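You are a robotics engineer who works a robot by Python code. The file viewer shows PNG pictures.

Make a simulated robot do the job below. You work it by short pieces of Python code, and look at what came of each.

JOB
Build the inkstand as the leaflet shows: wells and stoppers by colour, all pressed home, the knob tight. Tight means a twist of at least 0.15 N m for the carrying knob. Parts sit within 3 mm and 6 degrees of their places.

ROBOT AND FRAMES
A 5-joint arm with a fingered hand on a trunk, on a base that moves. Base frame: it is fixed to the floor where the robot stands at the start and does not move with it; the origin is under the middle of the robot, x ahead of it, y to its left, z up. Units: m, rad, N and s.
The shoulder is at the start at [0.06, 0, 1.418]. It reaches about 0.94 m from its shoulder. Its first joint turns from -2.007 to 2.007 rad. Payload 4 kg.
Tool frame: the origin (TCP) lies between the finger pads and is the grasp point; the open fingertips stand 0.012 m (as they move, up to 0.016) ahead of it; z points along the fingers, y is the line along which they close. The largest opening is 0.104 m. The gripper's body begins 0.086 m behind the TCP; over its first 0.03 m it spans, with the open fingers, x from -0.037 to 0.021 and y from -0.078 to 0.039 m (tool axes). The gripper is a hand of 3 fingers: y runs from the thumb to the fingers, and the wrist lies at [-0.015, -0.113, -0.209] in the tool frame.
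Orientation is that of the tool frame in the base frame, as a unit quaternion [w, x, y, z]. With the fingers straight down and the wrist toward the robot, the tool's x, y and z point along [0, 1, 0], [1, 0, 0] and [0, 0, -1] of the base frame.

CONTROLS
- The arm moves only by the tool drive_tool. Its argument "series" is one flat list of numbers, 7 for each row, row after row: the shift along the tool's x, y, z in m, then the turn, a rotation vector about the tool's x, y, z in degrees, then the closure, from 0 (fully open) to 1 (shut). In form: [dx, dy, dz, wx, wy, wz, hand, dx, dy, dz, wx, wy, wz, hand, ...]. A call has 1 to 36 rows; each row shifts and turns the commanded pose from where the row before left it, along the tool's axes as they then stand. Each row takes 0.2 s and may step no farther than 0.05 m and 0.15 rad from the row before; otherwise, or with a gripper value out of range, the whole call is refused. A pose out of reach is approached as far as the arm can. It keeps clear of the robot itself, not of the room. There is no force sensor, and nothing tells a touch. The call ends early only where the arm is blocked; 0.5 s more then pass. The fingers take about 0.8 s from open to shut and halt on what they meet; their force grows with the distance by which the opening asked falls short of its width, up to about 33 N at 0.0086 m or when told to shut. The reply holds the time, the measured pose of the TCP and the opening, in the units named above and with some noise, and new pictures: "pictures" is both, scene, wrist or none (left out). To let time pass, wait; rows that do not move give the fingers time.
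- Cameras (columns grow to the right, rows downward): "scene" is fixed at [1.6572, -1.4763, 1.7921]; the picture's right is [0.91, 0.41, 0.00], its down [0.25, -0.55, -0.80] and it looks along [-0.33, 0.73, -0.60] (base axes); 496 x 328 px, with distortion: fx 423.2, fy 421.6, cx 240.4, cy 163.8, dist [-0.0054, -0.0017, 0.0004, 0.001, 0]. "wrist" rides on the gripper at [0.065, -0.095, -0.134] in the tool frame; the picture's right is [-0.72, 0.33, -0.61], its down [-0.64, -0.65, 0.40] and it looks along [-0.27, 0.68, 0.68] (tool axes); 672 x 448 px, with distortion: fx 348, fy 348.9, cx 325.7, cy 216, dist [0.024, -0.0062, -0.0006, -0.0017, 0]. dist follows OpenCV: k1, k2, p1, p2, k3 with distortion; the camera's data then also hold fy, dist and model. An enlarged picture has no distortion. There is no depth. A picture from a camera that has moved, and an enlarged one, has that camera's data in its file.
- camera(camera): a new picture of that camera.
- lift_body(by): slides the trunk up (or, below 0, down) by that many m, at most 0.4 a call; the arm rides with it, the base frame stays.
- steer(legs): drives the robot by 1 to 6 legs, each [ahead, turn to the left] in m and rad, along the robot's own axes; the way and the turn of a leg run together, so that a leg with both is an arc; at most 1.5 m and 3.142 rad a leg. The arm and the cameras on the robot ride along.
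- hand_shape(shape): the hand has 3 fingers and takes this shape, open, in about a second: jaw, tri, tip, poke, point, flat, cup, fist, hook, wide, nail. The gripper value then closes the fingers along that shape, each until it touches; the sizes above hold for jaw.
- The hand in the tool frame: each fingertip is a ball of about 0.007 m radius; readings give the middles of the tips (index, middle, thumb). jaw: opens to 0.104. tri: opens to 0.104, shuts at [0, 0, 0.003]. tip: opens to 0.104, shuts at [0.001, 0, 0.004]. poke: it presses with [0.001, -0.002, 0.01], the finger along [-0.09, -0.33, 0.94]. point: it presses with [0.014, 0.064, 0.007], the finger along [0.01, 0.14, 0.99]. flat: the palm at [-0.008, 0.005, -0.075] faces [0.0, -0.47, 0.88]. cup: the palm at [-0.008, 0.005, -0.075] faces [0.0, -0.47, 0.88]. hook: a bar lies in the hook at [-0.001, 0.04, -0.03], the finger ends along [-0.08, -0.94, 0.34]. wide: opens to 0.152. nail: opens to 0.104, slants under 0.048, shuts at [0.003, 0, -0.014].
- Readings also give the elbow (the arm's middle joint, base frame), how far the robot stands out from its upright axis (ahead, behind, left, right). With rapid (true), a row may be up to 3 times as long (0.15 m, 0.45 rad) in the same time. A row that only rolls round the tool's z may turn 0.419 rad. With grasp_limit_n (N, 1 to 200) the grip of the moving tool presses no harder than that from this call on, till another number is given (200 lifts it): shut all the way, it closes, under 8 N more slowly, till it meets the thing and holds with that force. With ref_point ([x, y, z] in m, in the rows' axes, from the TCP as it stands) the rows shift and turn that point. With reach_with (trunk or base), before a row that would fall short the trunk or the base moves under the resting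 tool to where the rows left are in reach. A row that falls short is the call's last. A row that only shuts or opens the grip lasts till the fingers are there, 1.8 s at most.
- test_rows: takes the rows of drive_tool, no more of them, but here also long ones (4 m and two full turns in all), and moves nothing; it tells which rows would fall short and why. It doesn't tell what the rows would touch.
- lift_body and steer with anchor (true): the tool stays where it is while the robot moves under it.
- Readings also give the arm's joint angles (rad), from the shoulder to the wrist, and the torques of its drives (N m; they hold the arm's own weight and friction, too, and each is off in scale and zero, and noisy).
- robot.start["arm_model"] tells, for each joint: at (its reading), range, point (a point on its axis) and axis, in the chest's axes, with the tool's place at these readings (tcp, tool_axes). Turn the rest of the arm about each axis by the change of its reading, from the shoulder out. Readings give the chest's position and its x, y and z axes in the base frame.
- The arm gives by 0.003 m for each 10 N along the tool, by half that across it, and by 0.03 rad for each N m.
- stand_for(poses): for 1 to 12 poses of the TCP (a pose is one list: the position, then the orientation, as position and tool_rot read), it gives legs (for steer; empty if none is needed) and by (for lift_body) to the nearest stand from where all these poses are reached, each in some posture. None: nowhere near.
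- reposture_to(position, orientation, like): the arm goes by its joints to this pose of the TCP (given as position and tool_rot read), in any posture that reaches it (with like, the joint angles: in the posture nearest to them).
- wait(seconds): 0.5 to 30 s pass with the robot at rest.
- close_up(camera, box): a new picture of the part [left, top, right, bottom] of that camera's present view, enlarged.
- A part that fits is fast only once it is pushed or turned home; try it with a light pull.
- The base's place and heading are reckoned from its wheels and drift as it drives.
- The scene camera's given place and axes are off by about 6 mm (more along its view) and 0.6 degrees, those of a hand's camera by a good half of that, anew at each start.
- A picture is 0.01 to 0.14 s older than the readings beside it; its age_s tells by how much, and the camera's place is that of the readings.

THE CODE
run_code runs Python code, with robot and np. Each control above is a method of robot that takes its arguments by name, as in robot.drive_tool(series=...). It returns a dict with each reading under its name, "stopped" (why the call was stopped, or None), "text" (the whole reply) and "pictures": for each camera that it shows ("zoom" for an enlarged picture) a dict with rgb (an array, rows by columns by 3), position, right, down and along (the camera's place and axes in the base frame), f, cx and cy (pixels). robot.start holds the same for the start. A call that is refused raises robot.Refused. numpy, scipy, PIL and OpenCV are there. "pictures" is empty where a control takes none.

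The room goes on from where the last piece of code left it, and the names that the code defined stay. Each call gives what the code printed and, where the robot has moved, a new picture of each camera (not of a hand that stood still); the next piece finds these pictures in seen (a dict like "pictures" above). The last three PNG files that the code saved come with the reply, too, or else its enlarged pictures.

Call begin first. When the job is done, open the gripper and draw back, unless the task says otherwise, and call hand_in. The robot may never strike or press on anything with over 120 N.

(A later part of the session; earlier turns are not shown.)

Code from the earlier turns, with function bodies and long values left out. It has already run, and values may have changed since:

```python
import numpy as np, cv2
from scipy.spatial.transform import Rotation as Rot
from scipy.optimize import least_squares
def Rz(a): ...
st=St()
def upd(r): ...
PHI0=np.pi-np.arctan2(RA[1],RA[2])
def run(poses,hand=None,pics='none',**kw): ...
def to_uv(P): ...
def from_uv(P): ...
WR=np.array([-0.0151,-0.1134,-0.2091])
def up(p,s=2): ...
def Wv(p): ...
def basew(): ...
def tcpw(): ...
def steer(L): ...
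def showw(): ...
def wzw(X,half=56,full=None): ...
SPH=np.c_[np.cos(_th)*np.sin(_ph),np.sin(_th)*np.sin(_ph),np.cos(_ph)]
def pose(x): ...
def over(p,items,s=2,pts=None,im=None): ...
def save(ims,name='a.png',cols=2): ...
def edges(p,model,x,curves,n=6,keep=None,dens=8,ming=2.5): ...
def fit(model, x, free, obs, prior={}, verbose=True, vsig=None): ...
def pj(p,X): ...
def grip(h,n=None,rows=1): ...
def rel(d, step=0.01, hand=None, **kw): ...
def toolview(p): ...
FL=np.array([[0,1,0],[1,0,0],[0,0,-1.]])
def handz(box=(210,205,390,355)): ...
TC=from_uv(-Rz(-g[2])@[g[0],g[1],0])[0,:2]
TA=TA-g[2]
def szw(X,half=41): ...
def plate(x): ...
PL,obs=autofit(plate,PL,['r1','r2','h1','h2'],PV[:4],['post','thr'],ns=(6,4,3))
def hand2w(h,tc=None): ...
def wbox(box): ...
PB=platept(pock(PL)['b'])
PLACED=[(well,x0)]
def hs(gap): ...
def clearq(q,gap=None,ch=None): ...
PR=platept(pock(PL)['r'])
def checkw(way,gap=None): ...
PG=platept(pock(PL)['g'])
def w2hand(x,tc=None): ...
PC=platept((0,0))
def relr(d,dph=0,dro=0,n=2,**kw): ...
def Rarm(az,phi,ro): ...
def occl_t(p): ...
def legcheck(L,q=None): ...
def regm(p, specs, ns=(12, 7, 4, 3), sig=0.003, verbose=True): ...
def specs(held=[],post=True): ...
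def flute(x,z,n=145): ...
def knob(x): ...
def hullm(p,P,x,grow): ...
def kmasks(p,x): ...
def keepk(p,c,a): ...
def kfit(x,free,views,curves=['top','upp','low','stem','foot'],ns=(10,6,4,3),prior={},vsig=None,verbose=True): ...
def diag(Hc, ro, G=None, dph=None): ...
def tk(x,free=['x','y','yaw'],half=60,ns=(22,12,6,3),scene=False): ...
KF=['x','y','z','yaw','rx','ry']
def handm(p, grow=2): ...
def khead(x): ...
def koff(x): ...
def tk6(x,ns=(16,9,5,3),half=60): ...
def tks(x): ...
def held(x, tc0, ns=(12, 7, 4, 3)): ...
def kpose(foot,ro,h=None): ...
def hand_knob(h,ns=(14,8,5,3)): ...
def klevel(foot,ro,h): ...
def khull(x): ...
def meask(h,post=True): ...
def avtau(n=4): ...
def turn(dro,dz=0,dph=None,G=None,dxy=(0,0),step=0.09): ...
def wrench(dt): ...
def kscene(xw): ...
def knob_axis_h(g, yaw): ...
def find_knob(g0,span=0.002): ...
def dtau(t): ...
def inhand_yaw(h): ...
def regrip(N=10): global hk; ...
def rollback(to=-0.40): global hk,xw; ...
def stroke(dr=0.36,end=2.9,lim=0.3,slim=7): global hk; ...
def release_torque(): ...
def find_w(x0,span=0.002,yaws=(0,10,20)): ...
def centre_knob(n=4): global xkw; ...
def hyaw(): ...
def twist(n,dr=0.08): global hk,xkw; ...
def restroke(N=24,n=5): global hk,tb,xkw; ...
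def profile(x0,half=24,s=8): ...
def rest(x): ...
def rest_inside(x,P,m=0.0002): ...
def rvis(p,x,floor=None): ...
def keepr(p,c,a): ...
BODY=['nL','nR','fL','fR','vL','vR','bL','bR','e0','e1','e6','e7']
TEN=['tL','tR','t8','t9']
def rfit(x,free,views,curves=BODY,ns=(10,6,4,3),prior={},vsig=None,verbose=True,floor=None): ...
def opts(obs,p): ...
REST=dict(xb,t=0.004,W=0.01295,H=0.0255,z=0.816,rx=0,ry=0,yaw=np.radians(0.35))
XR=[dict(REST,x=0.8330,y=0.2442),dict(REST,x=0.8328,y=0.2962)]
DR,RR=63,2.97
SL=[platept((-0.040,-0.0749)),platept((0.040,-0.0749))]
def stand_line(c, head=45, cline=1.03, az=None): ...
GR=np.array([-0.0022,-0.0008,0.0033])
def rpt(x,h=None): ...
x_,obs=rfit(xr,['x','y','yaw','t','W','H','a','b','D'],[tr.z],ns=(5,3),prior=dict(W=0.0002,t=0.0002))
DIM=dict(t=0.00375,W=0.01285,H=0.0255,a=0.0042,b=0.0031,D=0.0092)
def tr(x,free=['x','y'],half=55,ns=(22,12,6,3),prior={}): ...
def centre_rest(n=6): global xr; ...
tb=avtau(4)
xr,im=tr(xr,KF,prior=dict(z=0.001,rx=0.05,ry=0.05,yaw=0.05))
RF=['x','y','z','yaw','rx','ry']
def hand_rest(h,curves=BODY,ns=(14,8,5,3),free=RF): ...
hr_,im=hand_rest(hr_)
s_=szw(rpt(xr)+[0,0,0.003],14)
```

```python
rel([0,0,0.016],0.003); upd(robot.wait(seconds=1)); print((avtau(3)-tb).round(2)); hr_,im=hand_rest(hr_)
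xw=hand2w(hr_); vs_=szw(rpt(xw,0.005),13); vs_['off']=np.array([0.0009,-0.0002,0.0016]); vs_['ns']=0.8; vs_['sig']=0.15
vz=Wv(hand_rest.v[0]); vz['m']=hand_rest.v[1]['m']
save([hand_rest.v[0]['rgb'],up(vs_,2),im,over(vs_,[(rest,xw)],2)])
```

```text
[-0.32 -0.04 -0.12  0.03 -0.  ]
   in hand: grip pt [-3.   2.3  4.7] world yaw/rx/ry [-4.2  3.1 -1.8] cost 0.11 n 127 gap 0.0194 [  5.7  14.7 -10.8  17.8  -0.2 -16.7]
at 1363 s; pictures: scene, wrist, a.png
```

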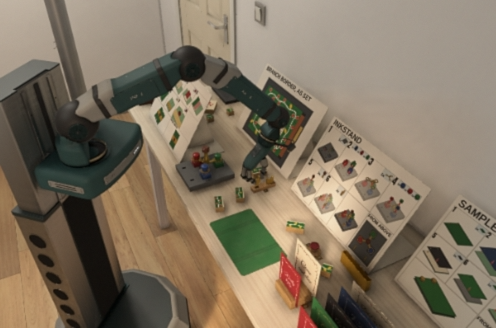

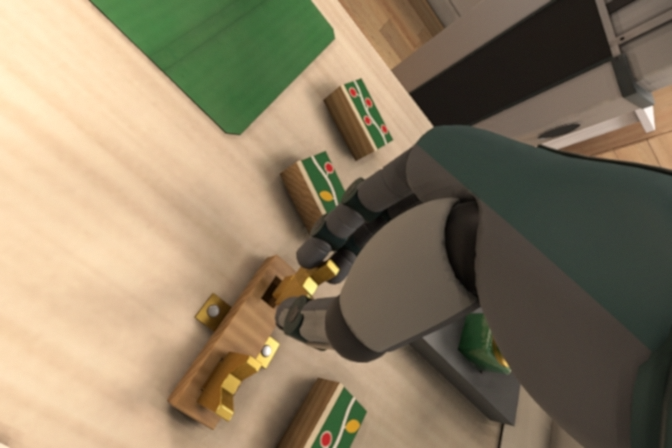

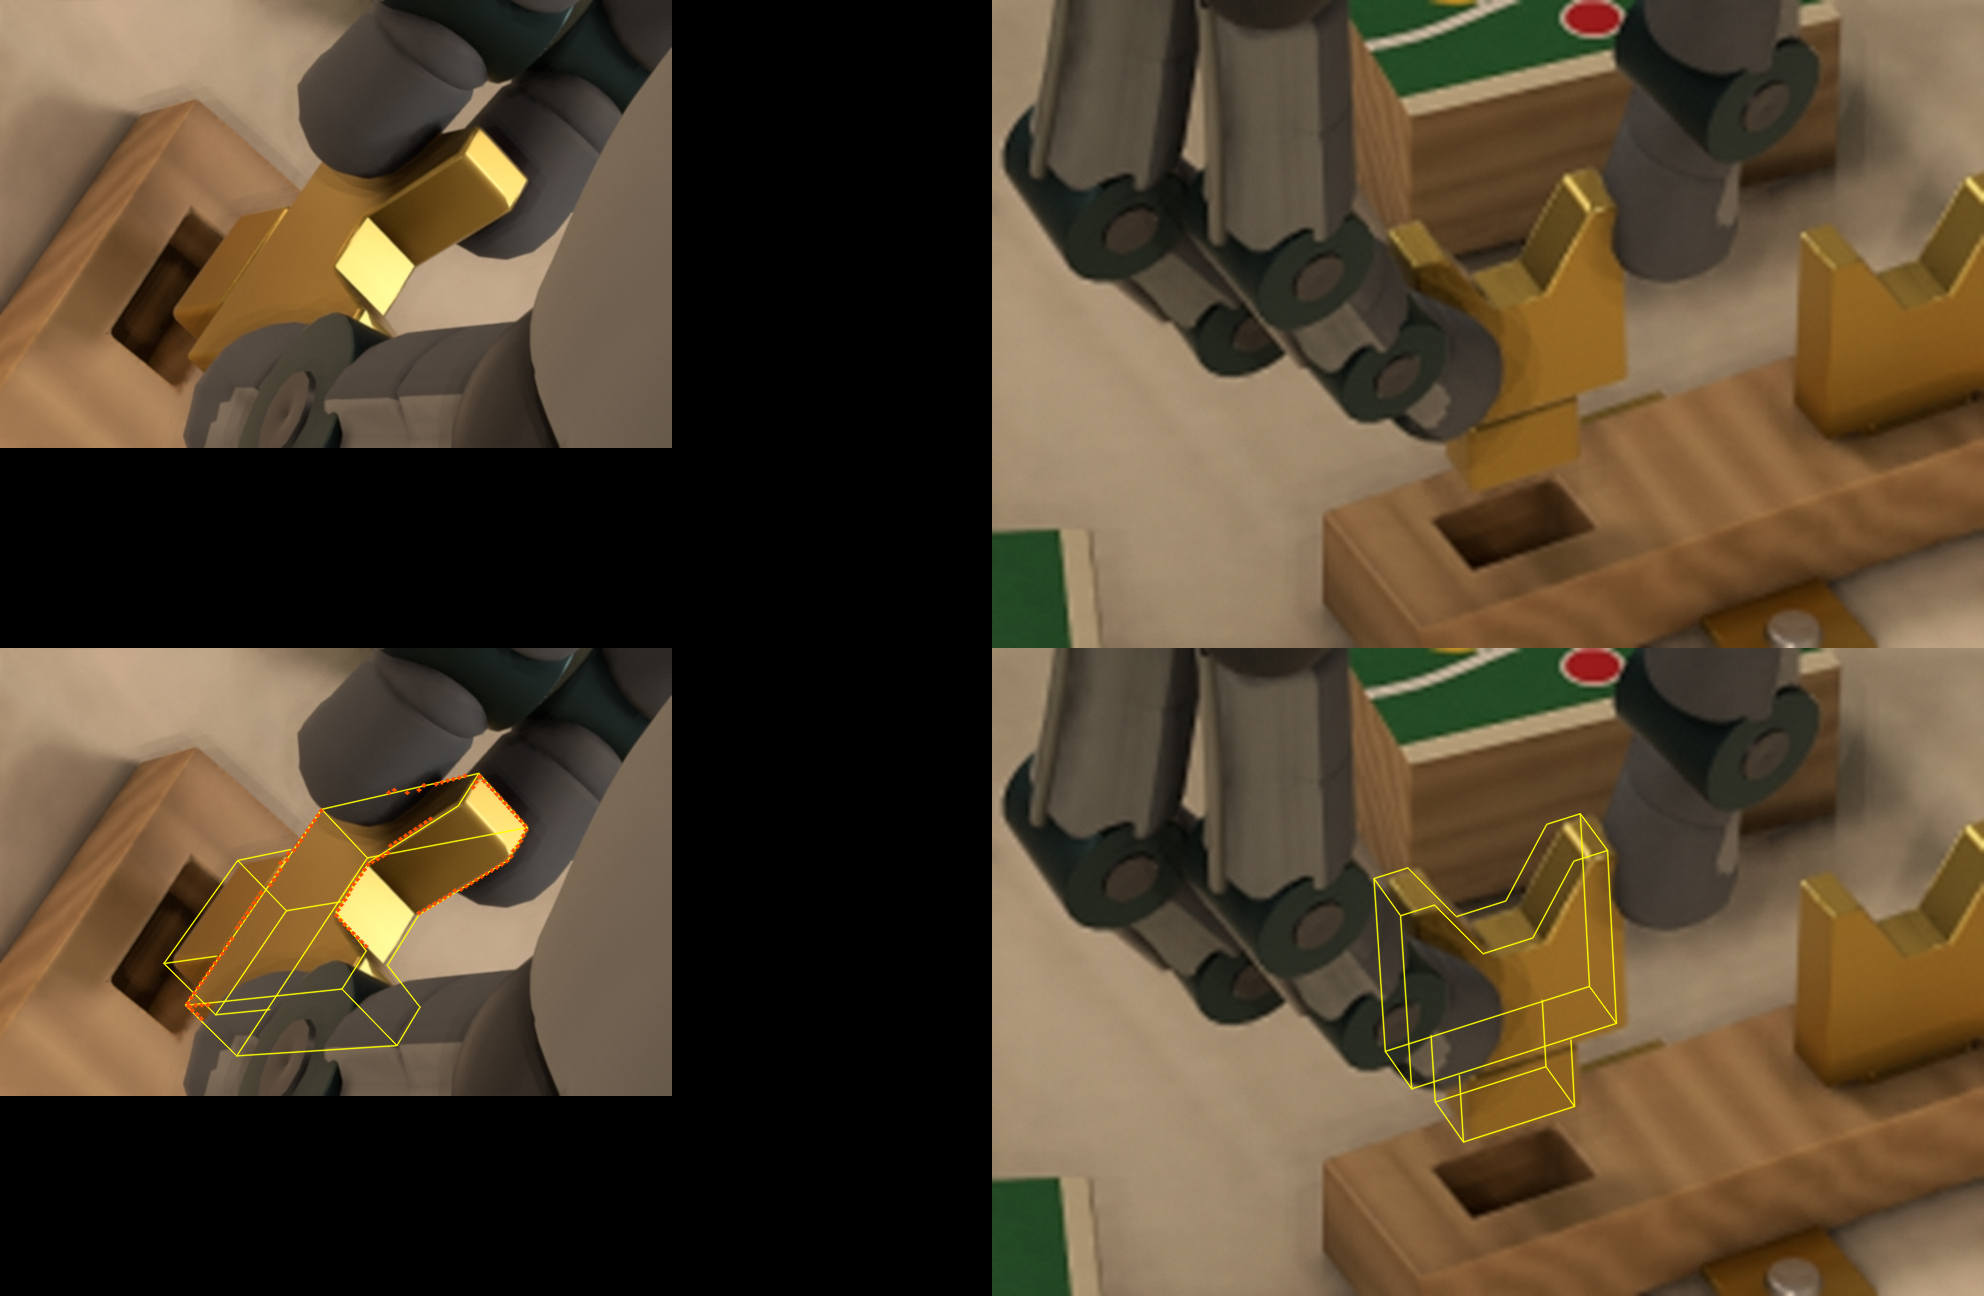

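```python
IM_=np.zeros((448,672),np.uint8); cv2.fillPoly(IM_,[np.array([(290,80),(296,140),(330,178),(375,188),(420,168),(452,130),(490,90),(480,0),(370,0)],np.int32)],255)
def scene_mask(v):
    m=np.zeros(v['rgb'].shape[:2],np.uint8); t,R=tcpw(); tp=st.tips[0]
    for a,b,r in [(tp,tp+[0,0.010,-0.009],0.0095),(tp+[0,0.010,-0.009],tp+[0,0.018,-0.036],0.0095)]:
        cv2.fillConvexPoly(m,cv2.convexHull(pj(v,np.vstack([SPH*r+a,SPH*r+b])@R.T+t).astype(np.int32)),255)
    return m
vz['m']=vz['m']|IM_; vs_['m']=scene_mask(vs_); vz['off']=np.zeros(3)
x_=dict(xw,tl=0.009,tw=0.0068,y=xw['y']+0.0012,rx=0.02)
o0=vs_['off'].copy()
x1_,_=rfit(x_,['x','y','z'],[vs_],BODY+TEN,ns=(12,6),prior=dict(x=0.001,y=0.001,z=0.001)); vs_['off']=o0+pose(xw)[1]-pose(x1_)[1]
x_,obs=rfit(dict(x_,y=xw['y']),RF+['tl','tw','tt'],[vz,vs_],BODY+TEN,ns=(8,5,4,3),vsig=0.0015)
save([over(vz,[(rest,x_)],1,opts(obs,vz)),over(vs_,[(rest,x_)],2,opts(obs,vs_))])
```

```text
x=832.33(0.67) y=243.96(0.38) z=834.53(0.63) | n 104 med mm 0.17
x=831.14(1.35) y=243.56(1.14) z=832.49(1.44) yaw=-2.51(0.56) rx=1.95(0.26) ry=-1.99(0.48) tl=9.42(0.22) tw=6.80(0.10) tt=3.86(0.25) | n 140 med mm 0.08
  offs [[0.3, 1.0, 0.4], [-0.3, -1.0, -0.3]]
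at 1363 s; pictures: a.png
```

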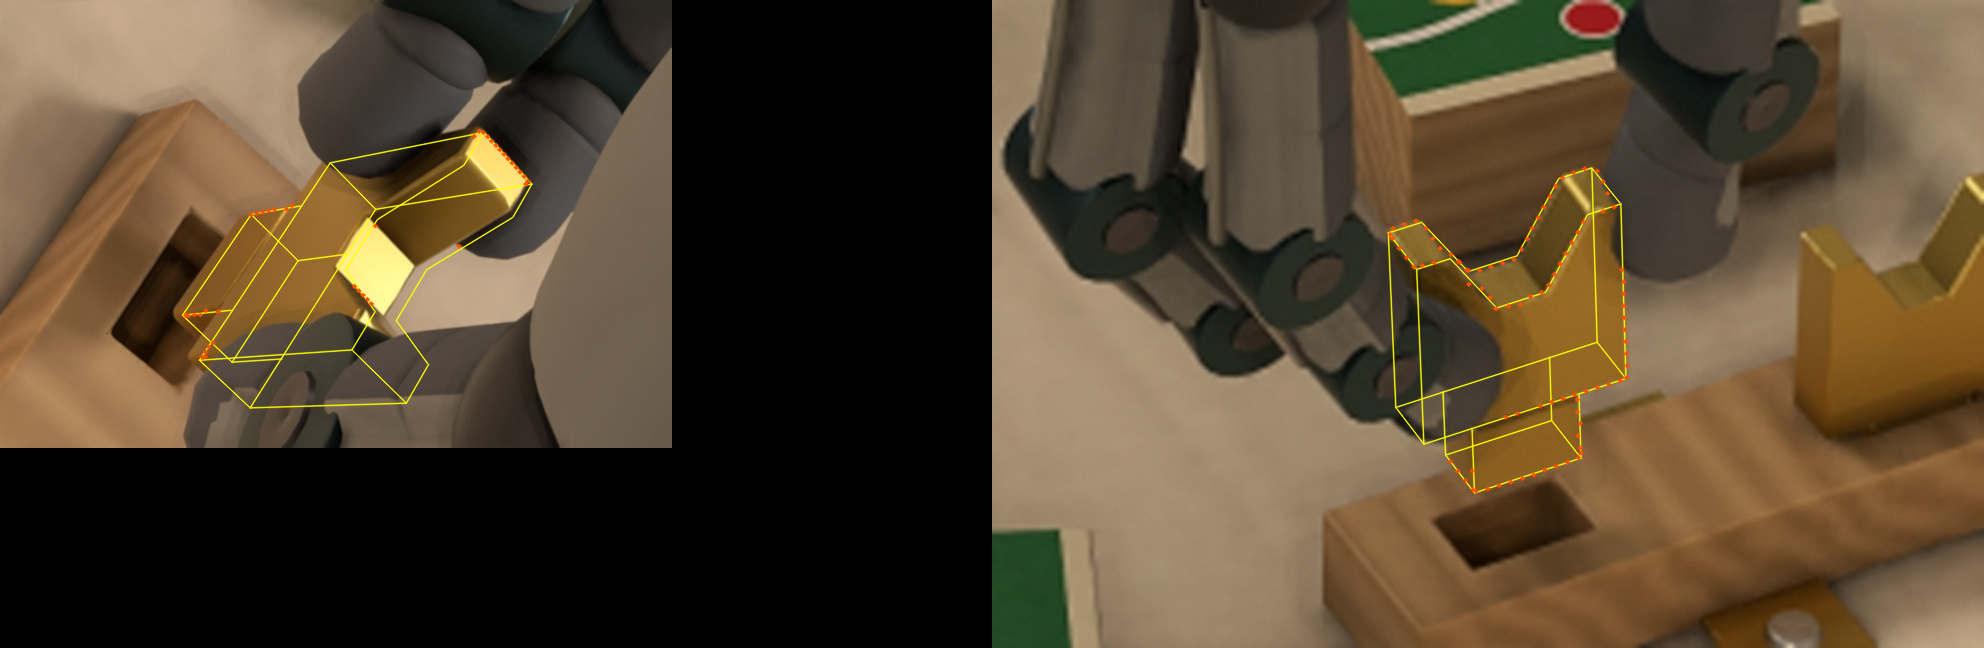

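```python
def lock(x,v,ns=(20,12,6),span=0.0012):
    # shift the view so that the model sits on the part; returns the shift
    best=None; r,d=np.array(v['right']),np.array(v['down']); t0=pose(x)[1]
    for a,b in [(0,0),(1,0),(-1,0),(0,1),(0,-1),(1,1),(-1,-1),(1,-1),(-1,1)]:
        t=t0+span*(a*r+b*d)
        try: x1,_=rfit(dict(x,x=t[0],y=t[1],z=t[2]),['x','y','z'],[v],BODY+TEN,ns=ns,prior=dict(x=0.002,y=0.002,z=0.002),verbose=False)
        except ValueError: continue
        sc=rfit.n*(0.5-rfit.cost)
        if best is None or sc>best[0]: best=(sc,x1)
        if sc>(48 if v['f']<3000 and v['rgb'].shape[1]>600 else 30): break
    return pose(best[1])[1]-t0,best[0]
x_=dict(x_,tl=0.0094,tw=0.0068,tt=0.0039)
for v in (vz,vs_):
    d_,sc=lock(x_,v); v['off']=v['off']-d_; print(d_*1000,sc)
x_,obs=rfit(x_,RF+['tl','tw','tt'],[vz,vs_],BODY+TEN,ns=(6,4,3),vsig=0.0015)
save([over(vz,[(rest,x_)],1,opts(obs,vz)),over(vs_,[(rest,x_)],2,opts(obs,vs_))])
```

```text
[2.1652 1.3713 2.3878] 51.09487828780415
[ 0.0353 -0.054   0.0161] 30.6208752431284
x=833.10(1.29) y=243.95(1.13) z=834.66(1.32) yaw=-3.83(0.30) rx=2.55(0.20) ry=-1.70(0.24) tl=9.95(0.19) tw=6.66(0.08) tt=3.54(0.13) | n 255 med mm 0.05
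  offs [[0.0, -0.2, -0.0], [0.0, 0.3, 0.2]]
at 1363 s; pictures: a.png
```

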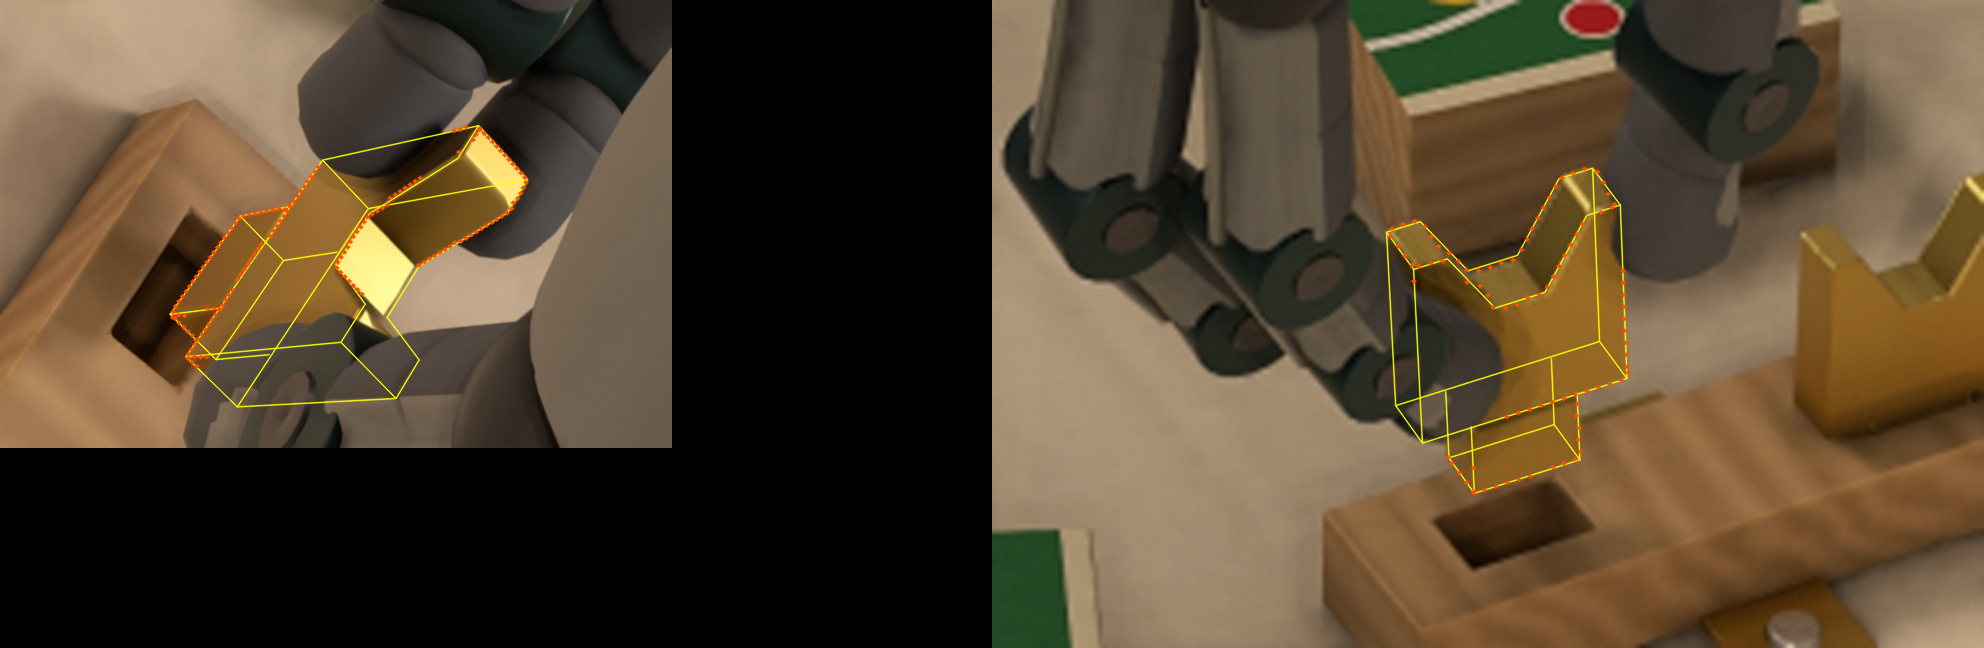

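```python
DIM.update(tl=0.00995,tw=0.0067,tt=0.0036); REST.update(DIM); x_.update(DIM)
for x0_ in XR: x0_.update(DIM)
o_=vz['off']; hr_=w2hand(dict(x_,x=x_['x']-o_[0],y=x_['y']-o_[1],z=x_['z']-o_[2]),vz['tcp'])
def hand_rest(h,ns=(12,7,4,3)):
    p=handz((240,236,366,320)); tv=toolview(p); tv['m']=occl_t(Wv(p))|IM_
    h,obs=rfit(h,RF,[tv],BODY+TEN,ns=ns,prior=dict(z=0.0005,rx=0.03,ry=0.03,yaw=0.03),verbose=False); w=hand2w(h); hand_rest.v=(p,tv)
    print('   in hand: grip pt',(FL@rpt(h)*1000).round(1),'world yaw/rx/ry',np.degrees([w['yaw'],w['rx'],w['ry']]).round(1),'cost %.2f n %d'%(rfit.cost,rfit.n),'gap',st.gap)
    return h,over(tv,[(rest,h)],1,opts(obs,tv))
def rangles(h):
    Rh=FL@pose(h)[0]; s=least_squares(lambda v:Rot.from_matrix(Rz(-PL['yaw'])@Rarm(*v)@Rh).as_rotvec(),[np.radians(82),PHI0+np.radians(63),2.92]).x
    return np.degrees(s[0]),np.degrees(s[1]-PHI0),s[2]
def drive_for(h,pos):
    # distance along the heading so that the held rest stands square at pos
    az,dp,ro=rangles(h); R=Rarm(np.radians(az),PHI0+np.radians(dp),ro); w=np.array(pos)-R@FL@pose(h)[1]+R@WR; b=basew(); hd=np.array([np.cos(b[2]),np.sin(b[2])]); sh=b[:2]+0.06*hd
    e=np.array([np.cos(np.radians(az)),np.sin(np.radians(az))]); s,d=np.linalg.solve(np.c_[hd,e],w[:2]-sh); print('az %.1f dph %.1f roll %.3f drive %.3f reach %.3f'%(az,dp,ro,s,d)); return s,dp,min(ro,2.99)
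hr_,im=hand_rest(hr_)
p_=tcpw()[0]; rel([0,0,0.03],0.006); ps,cl=checkw([([p_[0],p_[1]-0.02,0.93],DR,RR),([0.825,0.17,0.985],DR,RR)]); assert cl[0]>0.03; run(ps); upd(robot.wait(seconds=0.5)); hr_,im=hand_rest(hr_)
s_,dp_,ro_=drive_for(hr_,SL[1]); c_=legcheck([[s_,0]]); print(c_); assert c_[0][0]>0.04
steer([[float(s_),0]]); showw(); hr_,im=hand_rest(hr_); save([im])
```

```text
in hand: grip pt [-3.1  2.6  5.1] world yaw/rx/ry [-4.   2.8 -1.8] cost 0.09 n 159 gap 0.0194
clear [0.1329 0.0889]
   in hand: grip pt [-3.3  2.5  5.3] world yaw/rx/ry [-3.4  3.3 -0.5] cost 0.10 n 163 gap 0.0184
az 85.5 dph 66.5 roll 2.970 drive -0.125 reach 0.503
(array([0.164, 0.723]), array([ 0.6233, -0.4083,  0.8008]))
base now [ 0.6266 -0.4081] 46.1
tcp [0.7365 0.0787 0.9835] yaw_y -90.28 z [-0.075   0.1933 -0.9783] q [-0.628  0.663  1.674  1.26   2.974] gap 0.0193 tau [  0.2  -18.93  -7.78   0.65   0.09] chest z 1.185
   in hand: grip pt [-3.2  2.6  5.3] world yaw/rx/ry [-3.8  3.4 -0.4] cost 0.11 n 146 gap 0.0193
at 1368 s; pictures: scene, wrist, a.png
```

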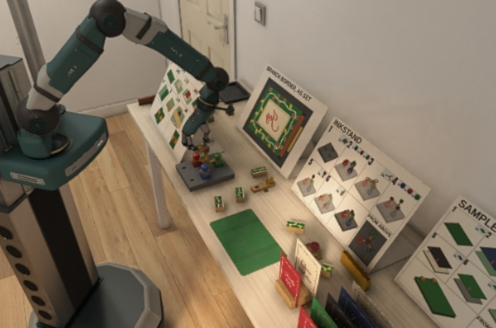

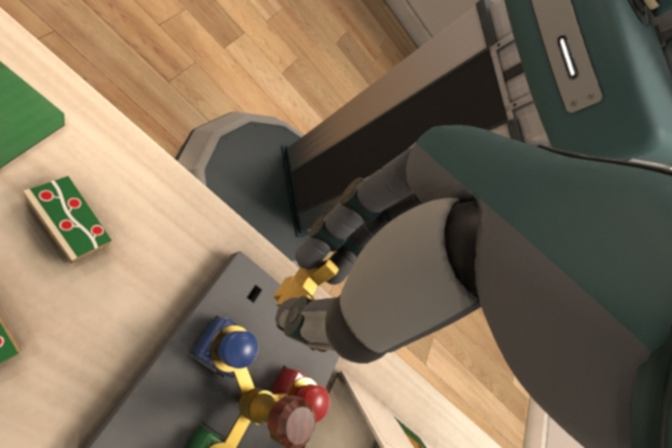

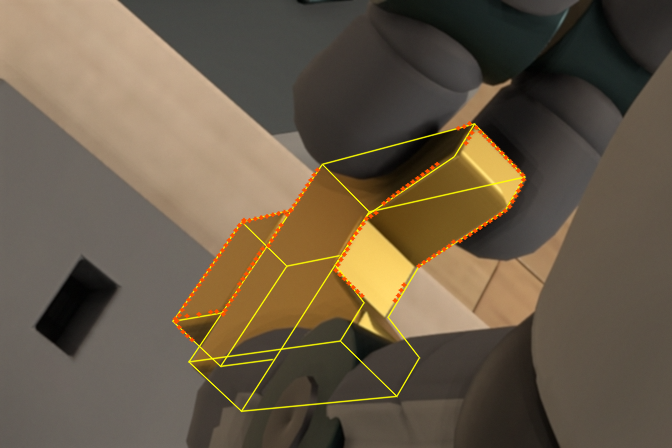

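```python
def inkclear(p,R,gap):
    C,r=hs(gap); P=C@R.T+p; D={}
    def cyld(c,rad,z0,z1): return np.hypot(np.maximum(np.hypot(P[:,0]-c[0],P[:,1]-c[1])-rad,0),np.maximum(np.maximum(z0-P[:,2],P[:,2]-z1),0))-r
    D['stop']=min(cyld(c,0.013,0.86,0.874).min() for c in (PB,PR,PG)); D['ring']=min(cyld(c,0.0165,0.848,0.852).min() for c in (PB,PR,PG)); D['knob']=cyld(PC,0.0145,0.86,0.922).min()
    D['well']=min((np.linalg.norm(np.maximum(np.abs(P-[c[0],c[1],0.83])-[0.018,0.018,0.018],0),axis=1)-r).min() for c in (PB,PR,PG)); D['plate']=(P[:,2]-r).min()-0.825
    return {k:round(float(v)*1000,1) for k,v in D.items()}
def rpose(pos,h):
    az,dp,ro=rangles(h); return diag(pos,min(ro,2.99),FL@pose(h)[1],dp)
def shiftloc(o):
    global TC
    TC=from_uv([-o[0],-o[1],0])[0][:2]
vw=regm(wbox((100,230,400,430)),specs([(rest,hand2w(hr_))],False),ns=(22,12,7,4,3),sig=0.006); im=over(vw,[(plate,PL),PLACED[5]],1)
o_=vw['off'].copy(); shiftloc(o_); vw=regm(wbox((100,230,400,430)),specs([(rest,hand2w(hr_))],False))
wy,R,q=rpose(SL[1],hr_); print(wy,q,inkclear(wy[0],R,0.0195),inkclear(wy[0],R,0.028),clearq(q,0.028))
wy2,R,q=rpose(SL[1]+[0,-0.008,0.028],hr_); ps,cl=checkw([(wy2[0]+[0.005,-0.008,0.05],*wy2[1:]),wy2]); print([inkclear(to_uv(a)[0],Rz(-TA)@b,0.02)['knob'] for a,b in ps])
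save([im])
```

```text
regm off [ 0.9 -0.7 -1. ] n 163 med 0.25
  regm off [1.2 0.5 0.5] n 173 med 0.43
(array([0.7069, 0.0523, 0.8457]), np.float64(66.53307359667048), np.float64(2.973245064120023)) [-0.6944  0.9302  1.691   1.0358  2.9732] {'stop': 2.1, 'ring': 5.3, 'knob': 36.2, 'well': 4.8, 'plate': 5.9} {'stop': -1.4, 'ring': 1.2, 'knob': 34.9, 'well': 1.5, 'plate': 5.3} (np.float64(0.10319776949750763), 50, np.float64(0.027258111258521733))
clear [0.1127 0.0558]
[68.9, 61.7, 60.8, 50.9, 42.6]
at 1368 s; pictures: a.png
```

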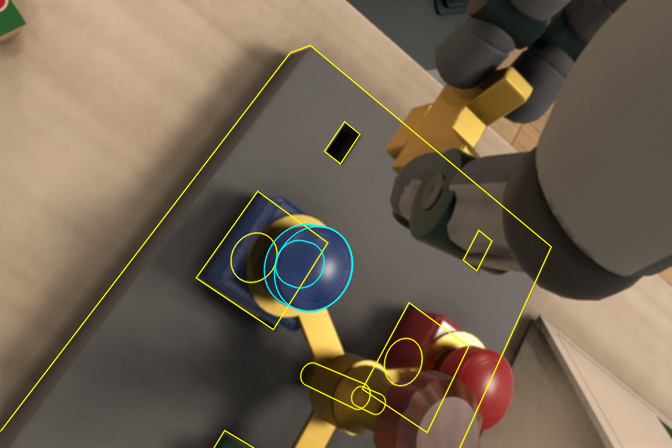

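```python
def tenon(x):
    R,t=pose(x); return t+R@[0,0,-x['tl']]
def slotm(x): return dict(s=('c',np.array([(-1,-1,0),(1,-1,0),(1,1,0),(-1,1,0),(-1,-1,0)])*[0.00429,0.00724,0]))
def rhull(x):
    c=lambda a,b,z0,z1:np.array([(i*a,j*b,z) for i in(-1,1) for j in(-1,1) for z in(z0,z1)])
    return dict(a=('h',c(x['t'],x['W'],0,x['H'])),b=('h',c(x['tt'],x['tw'],-x['tl'],0)))
def measr(h,S,floor=None):
    h,im=hand_rest(h); xw=hand2w(h); sx=dict(x=S[0],y=S[1],z=S[2],yaw=PL['yaw'],rx=0,ry=0)
    vw=regm(wbox((130,190,430,440)),specs([(rhull,xw)],False)); v0=regm(szw(PC+[0,-0.03,0.02],36),specs([(rhull,xw)],False))
    vz=Wv(hand_rest.v[0]); vz['off']=vw['off'].copy(); vz['m']=hand_rest.v[1]['m']
    # local registration on the slot itself, where it shows
    vsn=szw(S+[0,0,0.018],13); vsn['off']=v0['off'].copy(); vsn['ns']=0.8; vsn['sig']=0.15
    xw=hand2w(h,vz['tcp']); o=vw['off']; xw.update(x=xw['x']+o[0],y=xw['y']+o[1],z=xw['z']+o[2]); print('wrist only',((tenon(xw)-S)*1000).round(2))
    vsn['m']=scene_mask(vsn); d,sc=lock(xw,vsn); xg=dict(xw,x=xw['x']+d[0],y=xw['y']+d[1],z=xw['z']+d[2]); rvis(vsn,xg,floor); rvis(vz,xw,floor)
    obs=edges(vsn,rest,xg,BODY+TEN,4,lambda c,a:keepr(vsn,c,a),dens=6)+edges(vz,rest,xw,BODY+TEN,4,lambda c,a:keepr(vz,c,a),dens=6)
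    xw=fit(rest,xw,['x','y','z'],obs,{},False)
    xw,obs=rfit(xw,RF,[vz,vsn],BODY+TEN,ns=(8,5,3),prior=dict(rx=0.02,ry=0.02,yaw=0.02),floor=floor)
    e=tenon(xw)-S; print('TENON REL mm',(e*1000).round(2),'yaw/rx/ry',np.degrees([xw['yaw']-PL['yaw'],xw['rx'],xw['ry']]).round(1))
    o=vw['off']; h=w2hand(dict(xw,x=xw['x']-o[0],y=xw['y']-o[1],z=xw['z']-o[2]),vz['tcp'])
    save([over(vz,[(rest,xw),(slotm,sx)],1,opts(obs,vz)),over(vsn,[(rest,xw),(slotm,sx)],2,opts(obs,vsn)),over(vw,[(plate,PL)],1),up(vsn,2)]); return h,xw,e
run(ps); wy,R,q=rpose(SL[1]+[0,-0.001,0.018],hr_); rel(wy[0]-tcpw()[0],0.005); upd(robot.wait(seconds=0.5)); showw()
hr_,xw,e=measr(hr_,SL[1])
```

```text
tcp [0.7069 0.0507 0.8622] yaw_y -86.61 z [-0.0886  0.1276 -0.9879] q [-0.693  0.89   1.71   1.059  2.978] gap 0.0193 tau [  0.4  -19.99  -5.59   0.7    0.04] chest z 1.185
   in hand: grip pt [-3.   2.6  5.1] world yaw/rx/ry [-0.9  0.3  0.2] cost 0.12 n 147 gap 0.0193
  regm off [0.2 0.5 0.5] n 146 med 0.24
  regm off [ 0.6 -0.1  1.6] n 93 med 0.18
wrist only [ 0.29 -1.08  7.08]
x=703.15(0.05) y=48.37(0.06) z=842.53(0.09) yaw=-0.92(0.33) rx=0.21(0.20) ry=0.19(0.15) | n 231 med mm 0.09
TENON REL mm [-0.32 -1.78  7.64] yaw/rx/ry [-1.2  0.2  0.2]
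at 1371 s; pictures: scene, wrist, a.png
```

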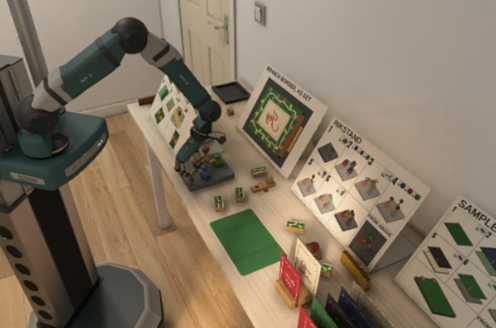

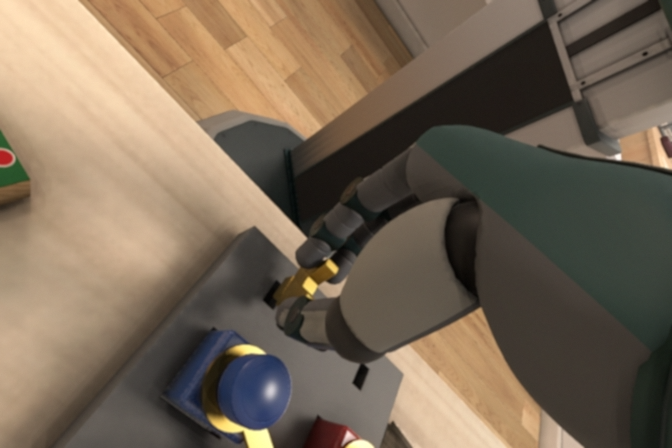

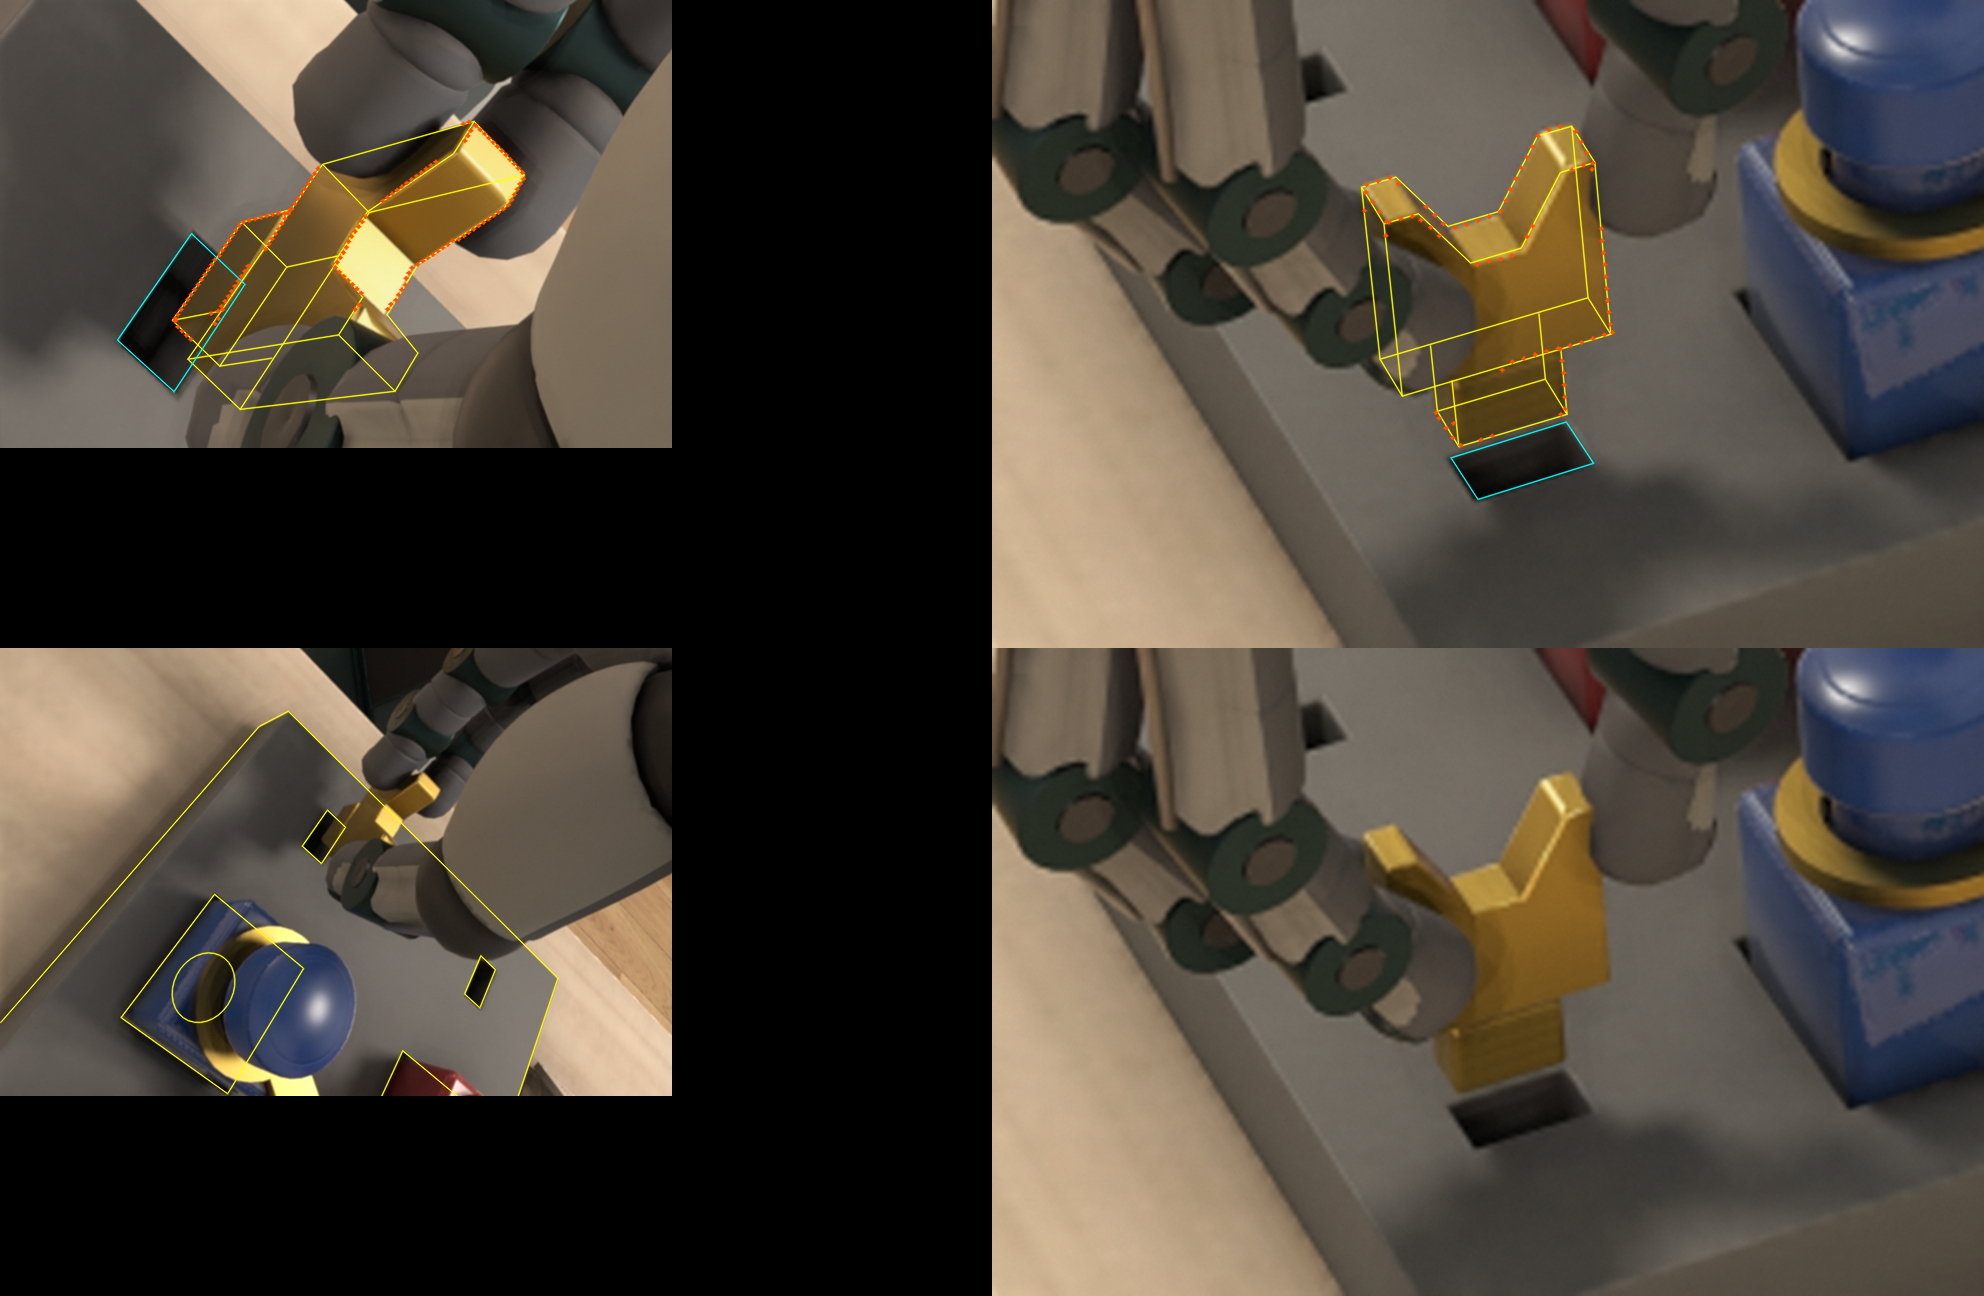

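```python
def servo_rest(S,zt=0.002,n=6,tol=0.00055,dro=0):
    global hr_,xw,e
    for it in range(n):
        g=1 if it==0 else 0.8
        relr([-e[0]*g,-e[1]*g,(zt-e[2])*g],0,dro if it==0 else 0); upd(robot.wait(seconds=0.5)); hr_,xw,e=measr(hr_,S)
        if np.abs(e[:2]).max()<tol: break
tau0=avtau(4); servo_rest(SL[1],dro=-0.7); print(avtau(3)-tau0)
```

```text
in hand: grip pt [-2.8  2.3  4.6] world yaw/rx/ry [0.3 0.3 0.8] cost 0.11 n 160 gap 0.0193
  regm off [ 0.3 -1.   1.5] n 148 med 0.36
  regm off [ 0.7 -0.2  1.7] n 89 med 0.19
wrist only [0.23 0.21 4.07]
x=704.12(0.05) y=50.56(0.06) z=837.52(0.09) yaw=0.39(0.30) rx=0.31(0.22) ry=0.43(0.16) | n 236 med mm 0.1
TENON REL mm [0.61 0.43 2.62] yaw/rx/ry [0.1 0.3 0.4]
   in hand: grip pt [-2.9  3.3  5.6] world yaw/rx/ry [-2.   2.2  1. ] cost 0.12 n 156 gap 0.0202
  regm off [-3.7 -2.5 -3.4] n 115 med 0.34
  regm off [ 0.6 -0.2  1.6] n 92 med 0.17
wrist only [-5.61 -1.35 -2.81]
x=699.96(0.06) y=51.25(0.08) z=835.82(0.10) yaw=-1.84(0.31) rx=2.18(0.23) ry=1.94(0.15) | n 216 med mm 0.13
TENON REL mm [-3.82  1.45  0.94] yaw/rx/ry [-2.2  2.2  1.9]
   in hand: grip pt [-1.6  0.9  2.6] world yaw/rx/ry [-1.1  1.   2. ] cost 0.11 n 156 gap 0.0201
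  regm off [-3.7 -2.  -3.9] n 112 med 0.36
  regm off [ 0.6 -0.2  1.6] n 88 med 0.17
wrist only [-2.15 -0.26  0.57]
x=702.52(0.07) y=50.90(0.07) z=834.91(0.12) yaw=-2.00(0.42) rx=1.72(0.26) ry=2.67(0.17) | n 205 med mm 0.14
TENON REL mm [-1.38  1.02  0.03] yaw/rx/ry [-2.3  1.7  2.7]
   in hand: grip pt [-2.2  1.3  3.4] world yaw/rx/ry [-0.3  1.1  1.8] cost 0.11 n 156 gap 0.02
  regm off [-0.9 -0.1  0.6] n 132 med 0.22
  regm off [ 0.6 -0.2  1.6] n 89 med 0.19
wrist only [2.71 0.74 5.74]
x=706.55(0.05) y=49.46(0.06) z=838.89(0.08) yaw=0.58(0.30) rx=1.44(0.19) ry=1.20(0.15) | n 249 med mm 0.1
TENON REL mm [ 2.91 -0.48  4.  ] yaw/rx/ry [0.3 1.4 1.2]
   in hand: grip pt [-2.5  2.2  4.7] world yaw/rx/ry [-0.9  1.2  1.4] cost 0.12 n 155 gap 0.02
  regm off [-3.7 -1.7 -4.9] n 108 med 0.3
  regm off [ 0.6 -0.2  1.7] n 82 med 0.19
wrist only [-2.02 -1.61 -2.71]
x=702.23(0.08) y=50.32(0.07) z=835.13(0.12) yaw=-1.08(0.50) rx=1.19(0.25) ry=2.15(0.21) | n 180 med mm 0.13
TENON REL mm [-1.58  0.34  0.24] yaw/rx/ry [-1.4  1.2  2.2]
   in hand: grip pt [-1.6  0.7  2.5] world yaw/rx/ry [-0.4  0.4  2. ] cost 0.10 n 152 gap 0.02
  regm off [ 0.6 -0.2  2.5] n 146 med 0.33
  regm off [ 0.7 -0.2  1.7] n 93 med 0.18
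wrist only [ 3.33 -0.14  9.28]
x=705.98(0.05) y=49.25(0.06) z=839.66(0.08) yaw=-0.89(0.29) rx=1.03(0.19) ry=1.49(0.14) | n 253 med mm 0.11
TENON REL mm [ 2.29 -0.76  4.77] yaw/rx/ry [-1.2  1.   1.5]
[ 0.025  -0.1025 -0.1908  0.0217  0.0008]
at 1380 s; pictures: scene, wrist, a.png
```

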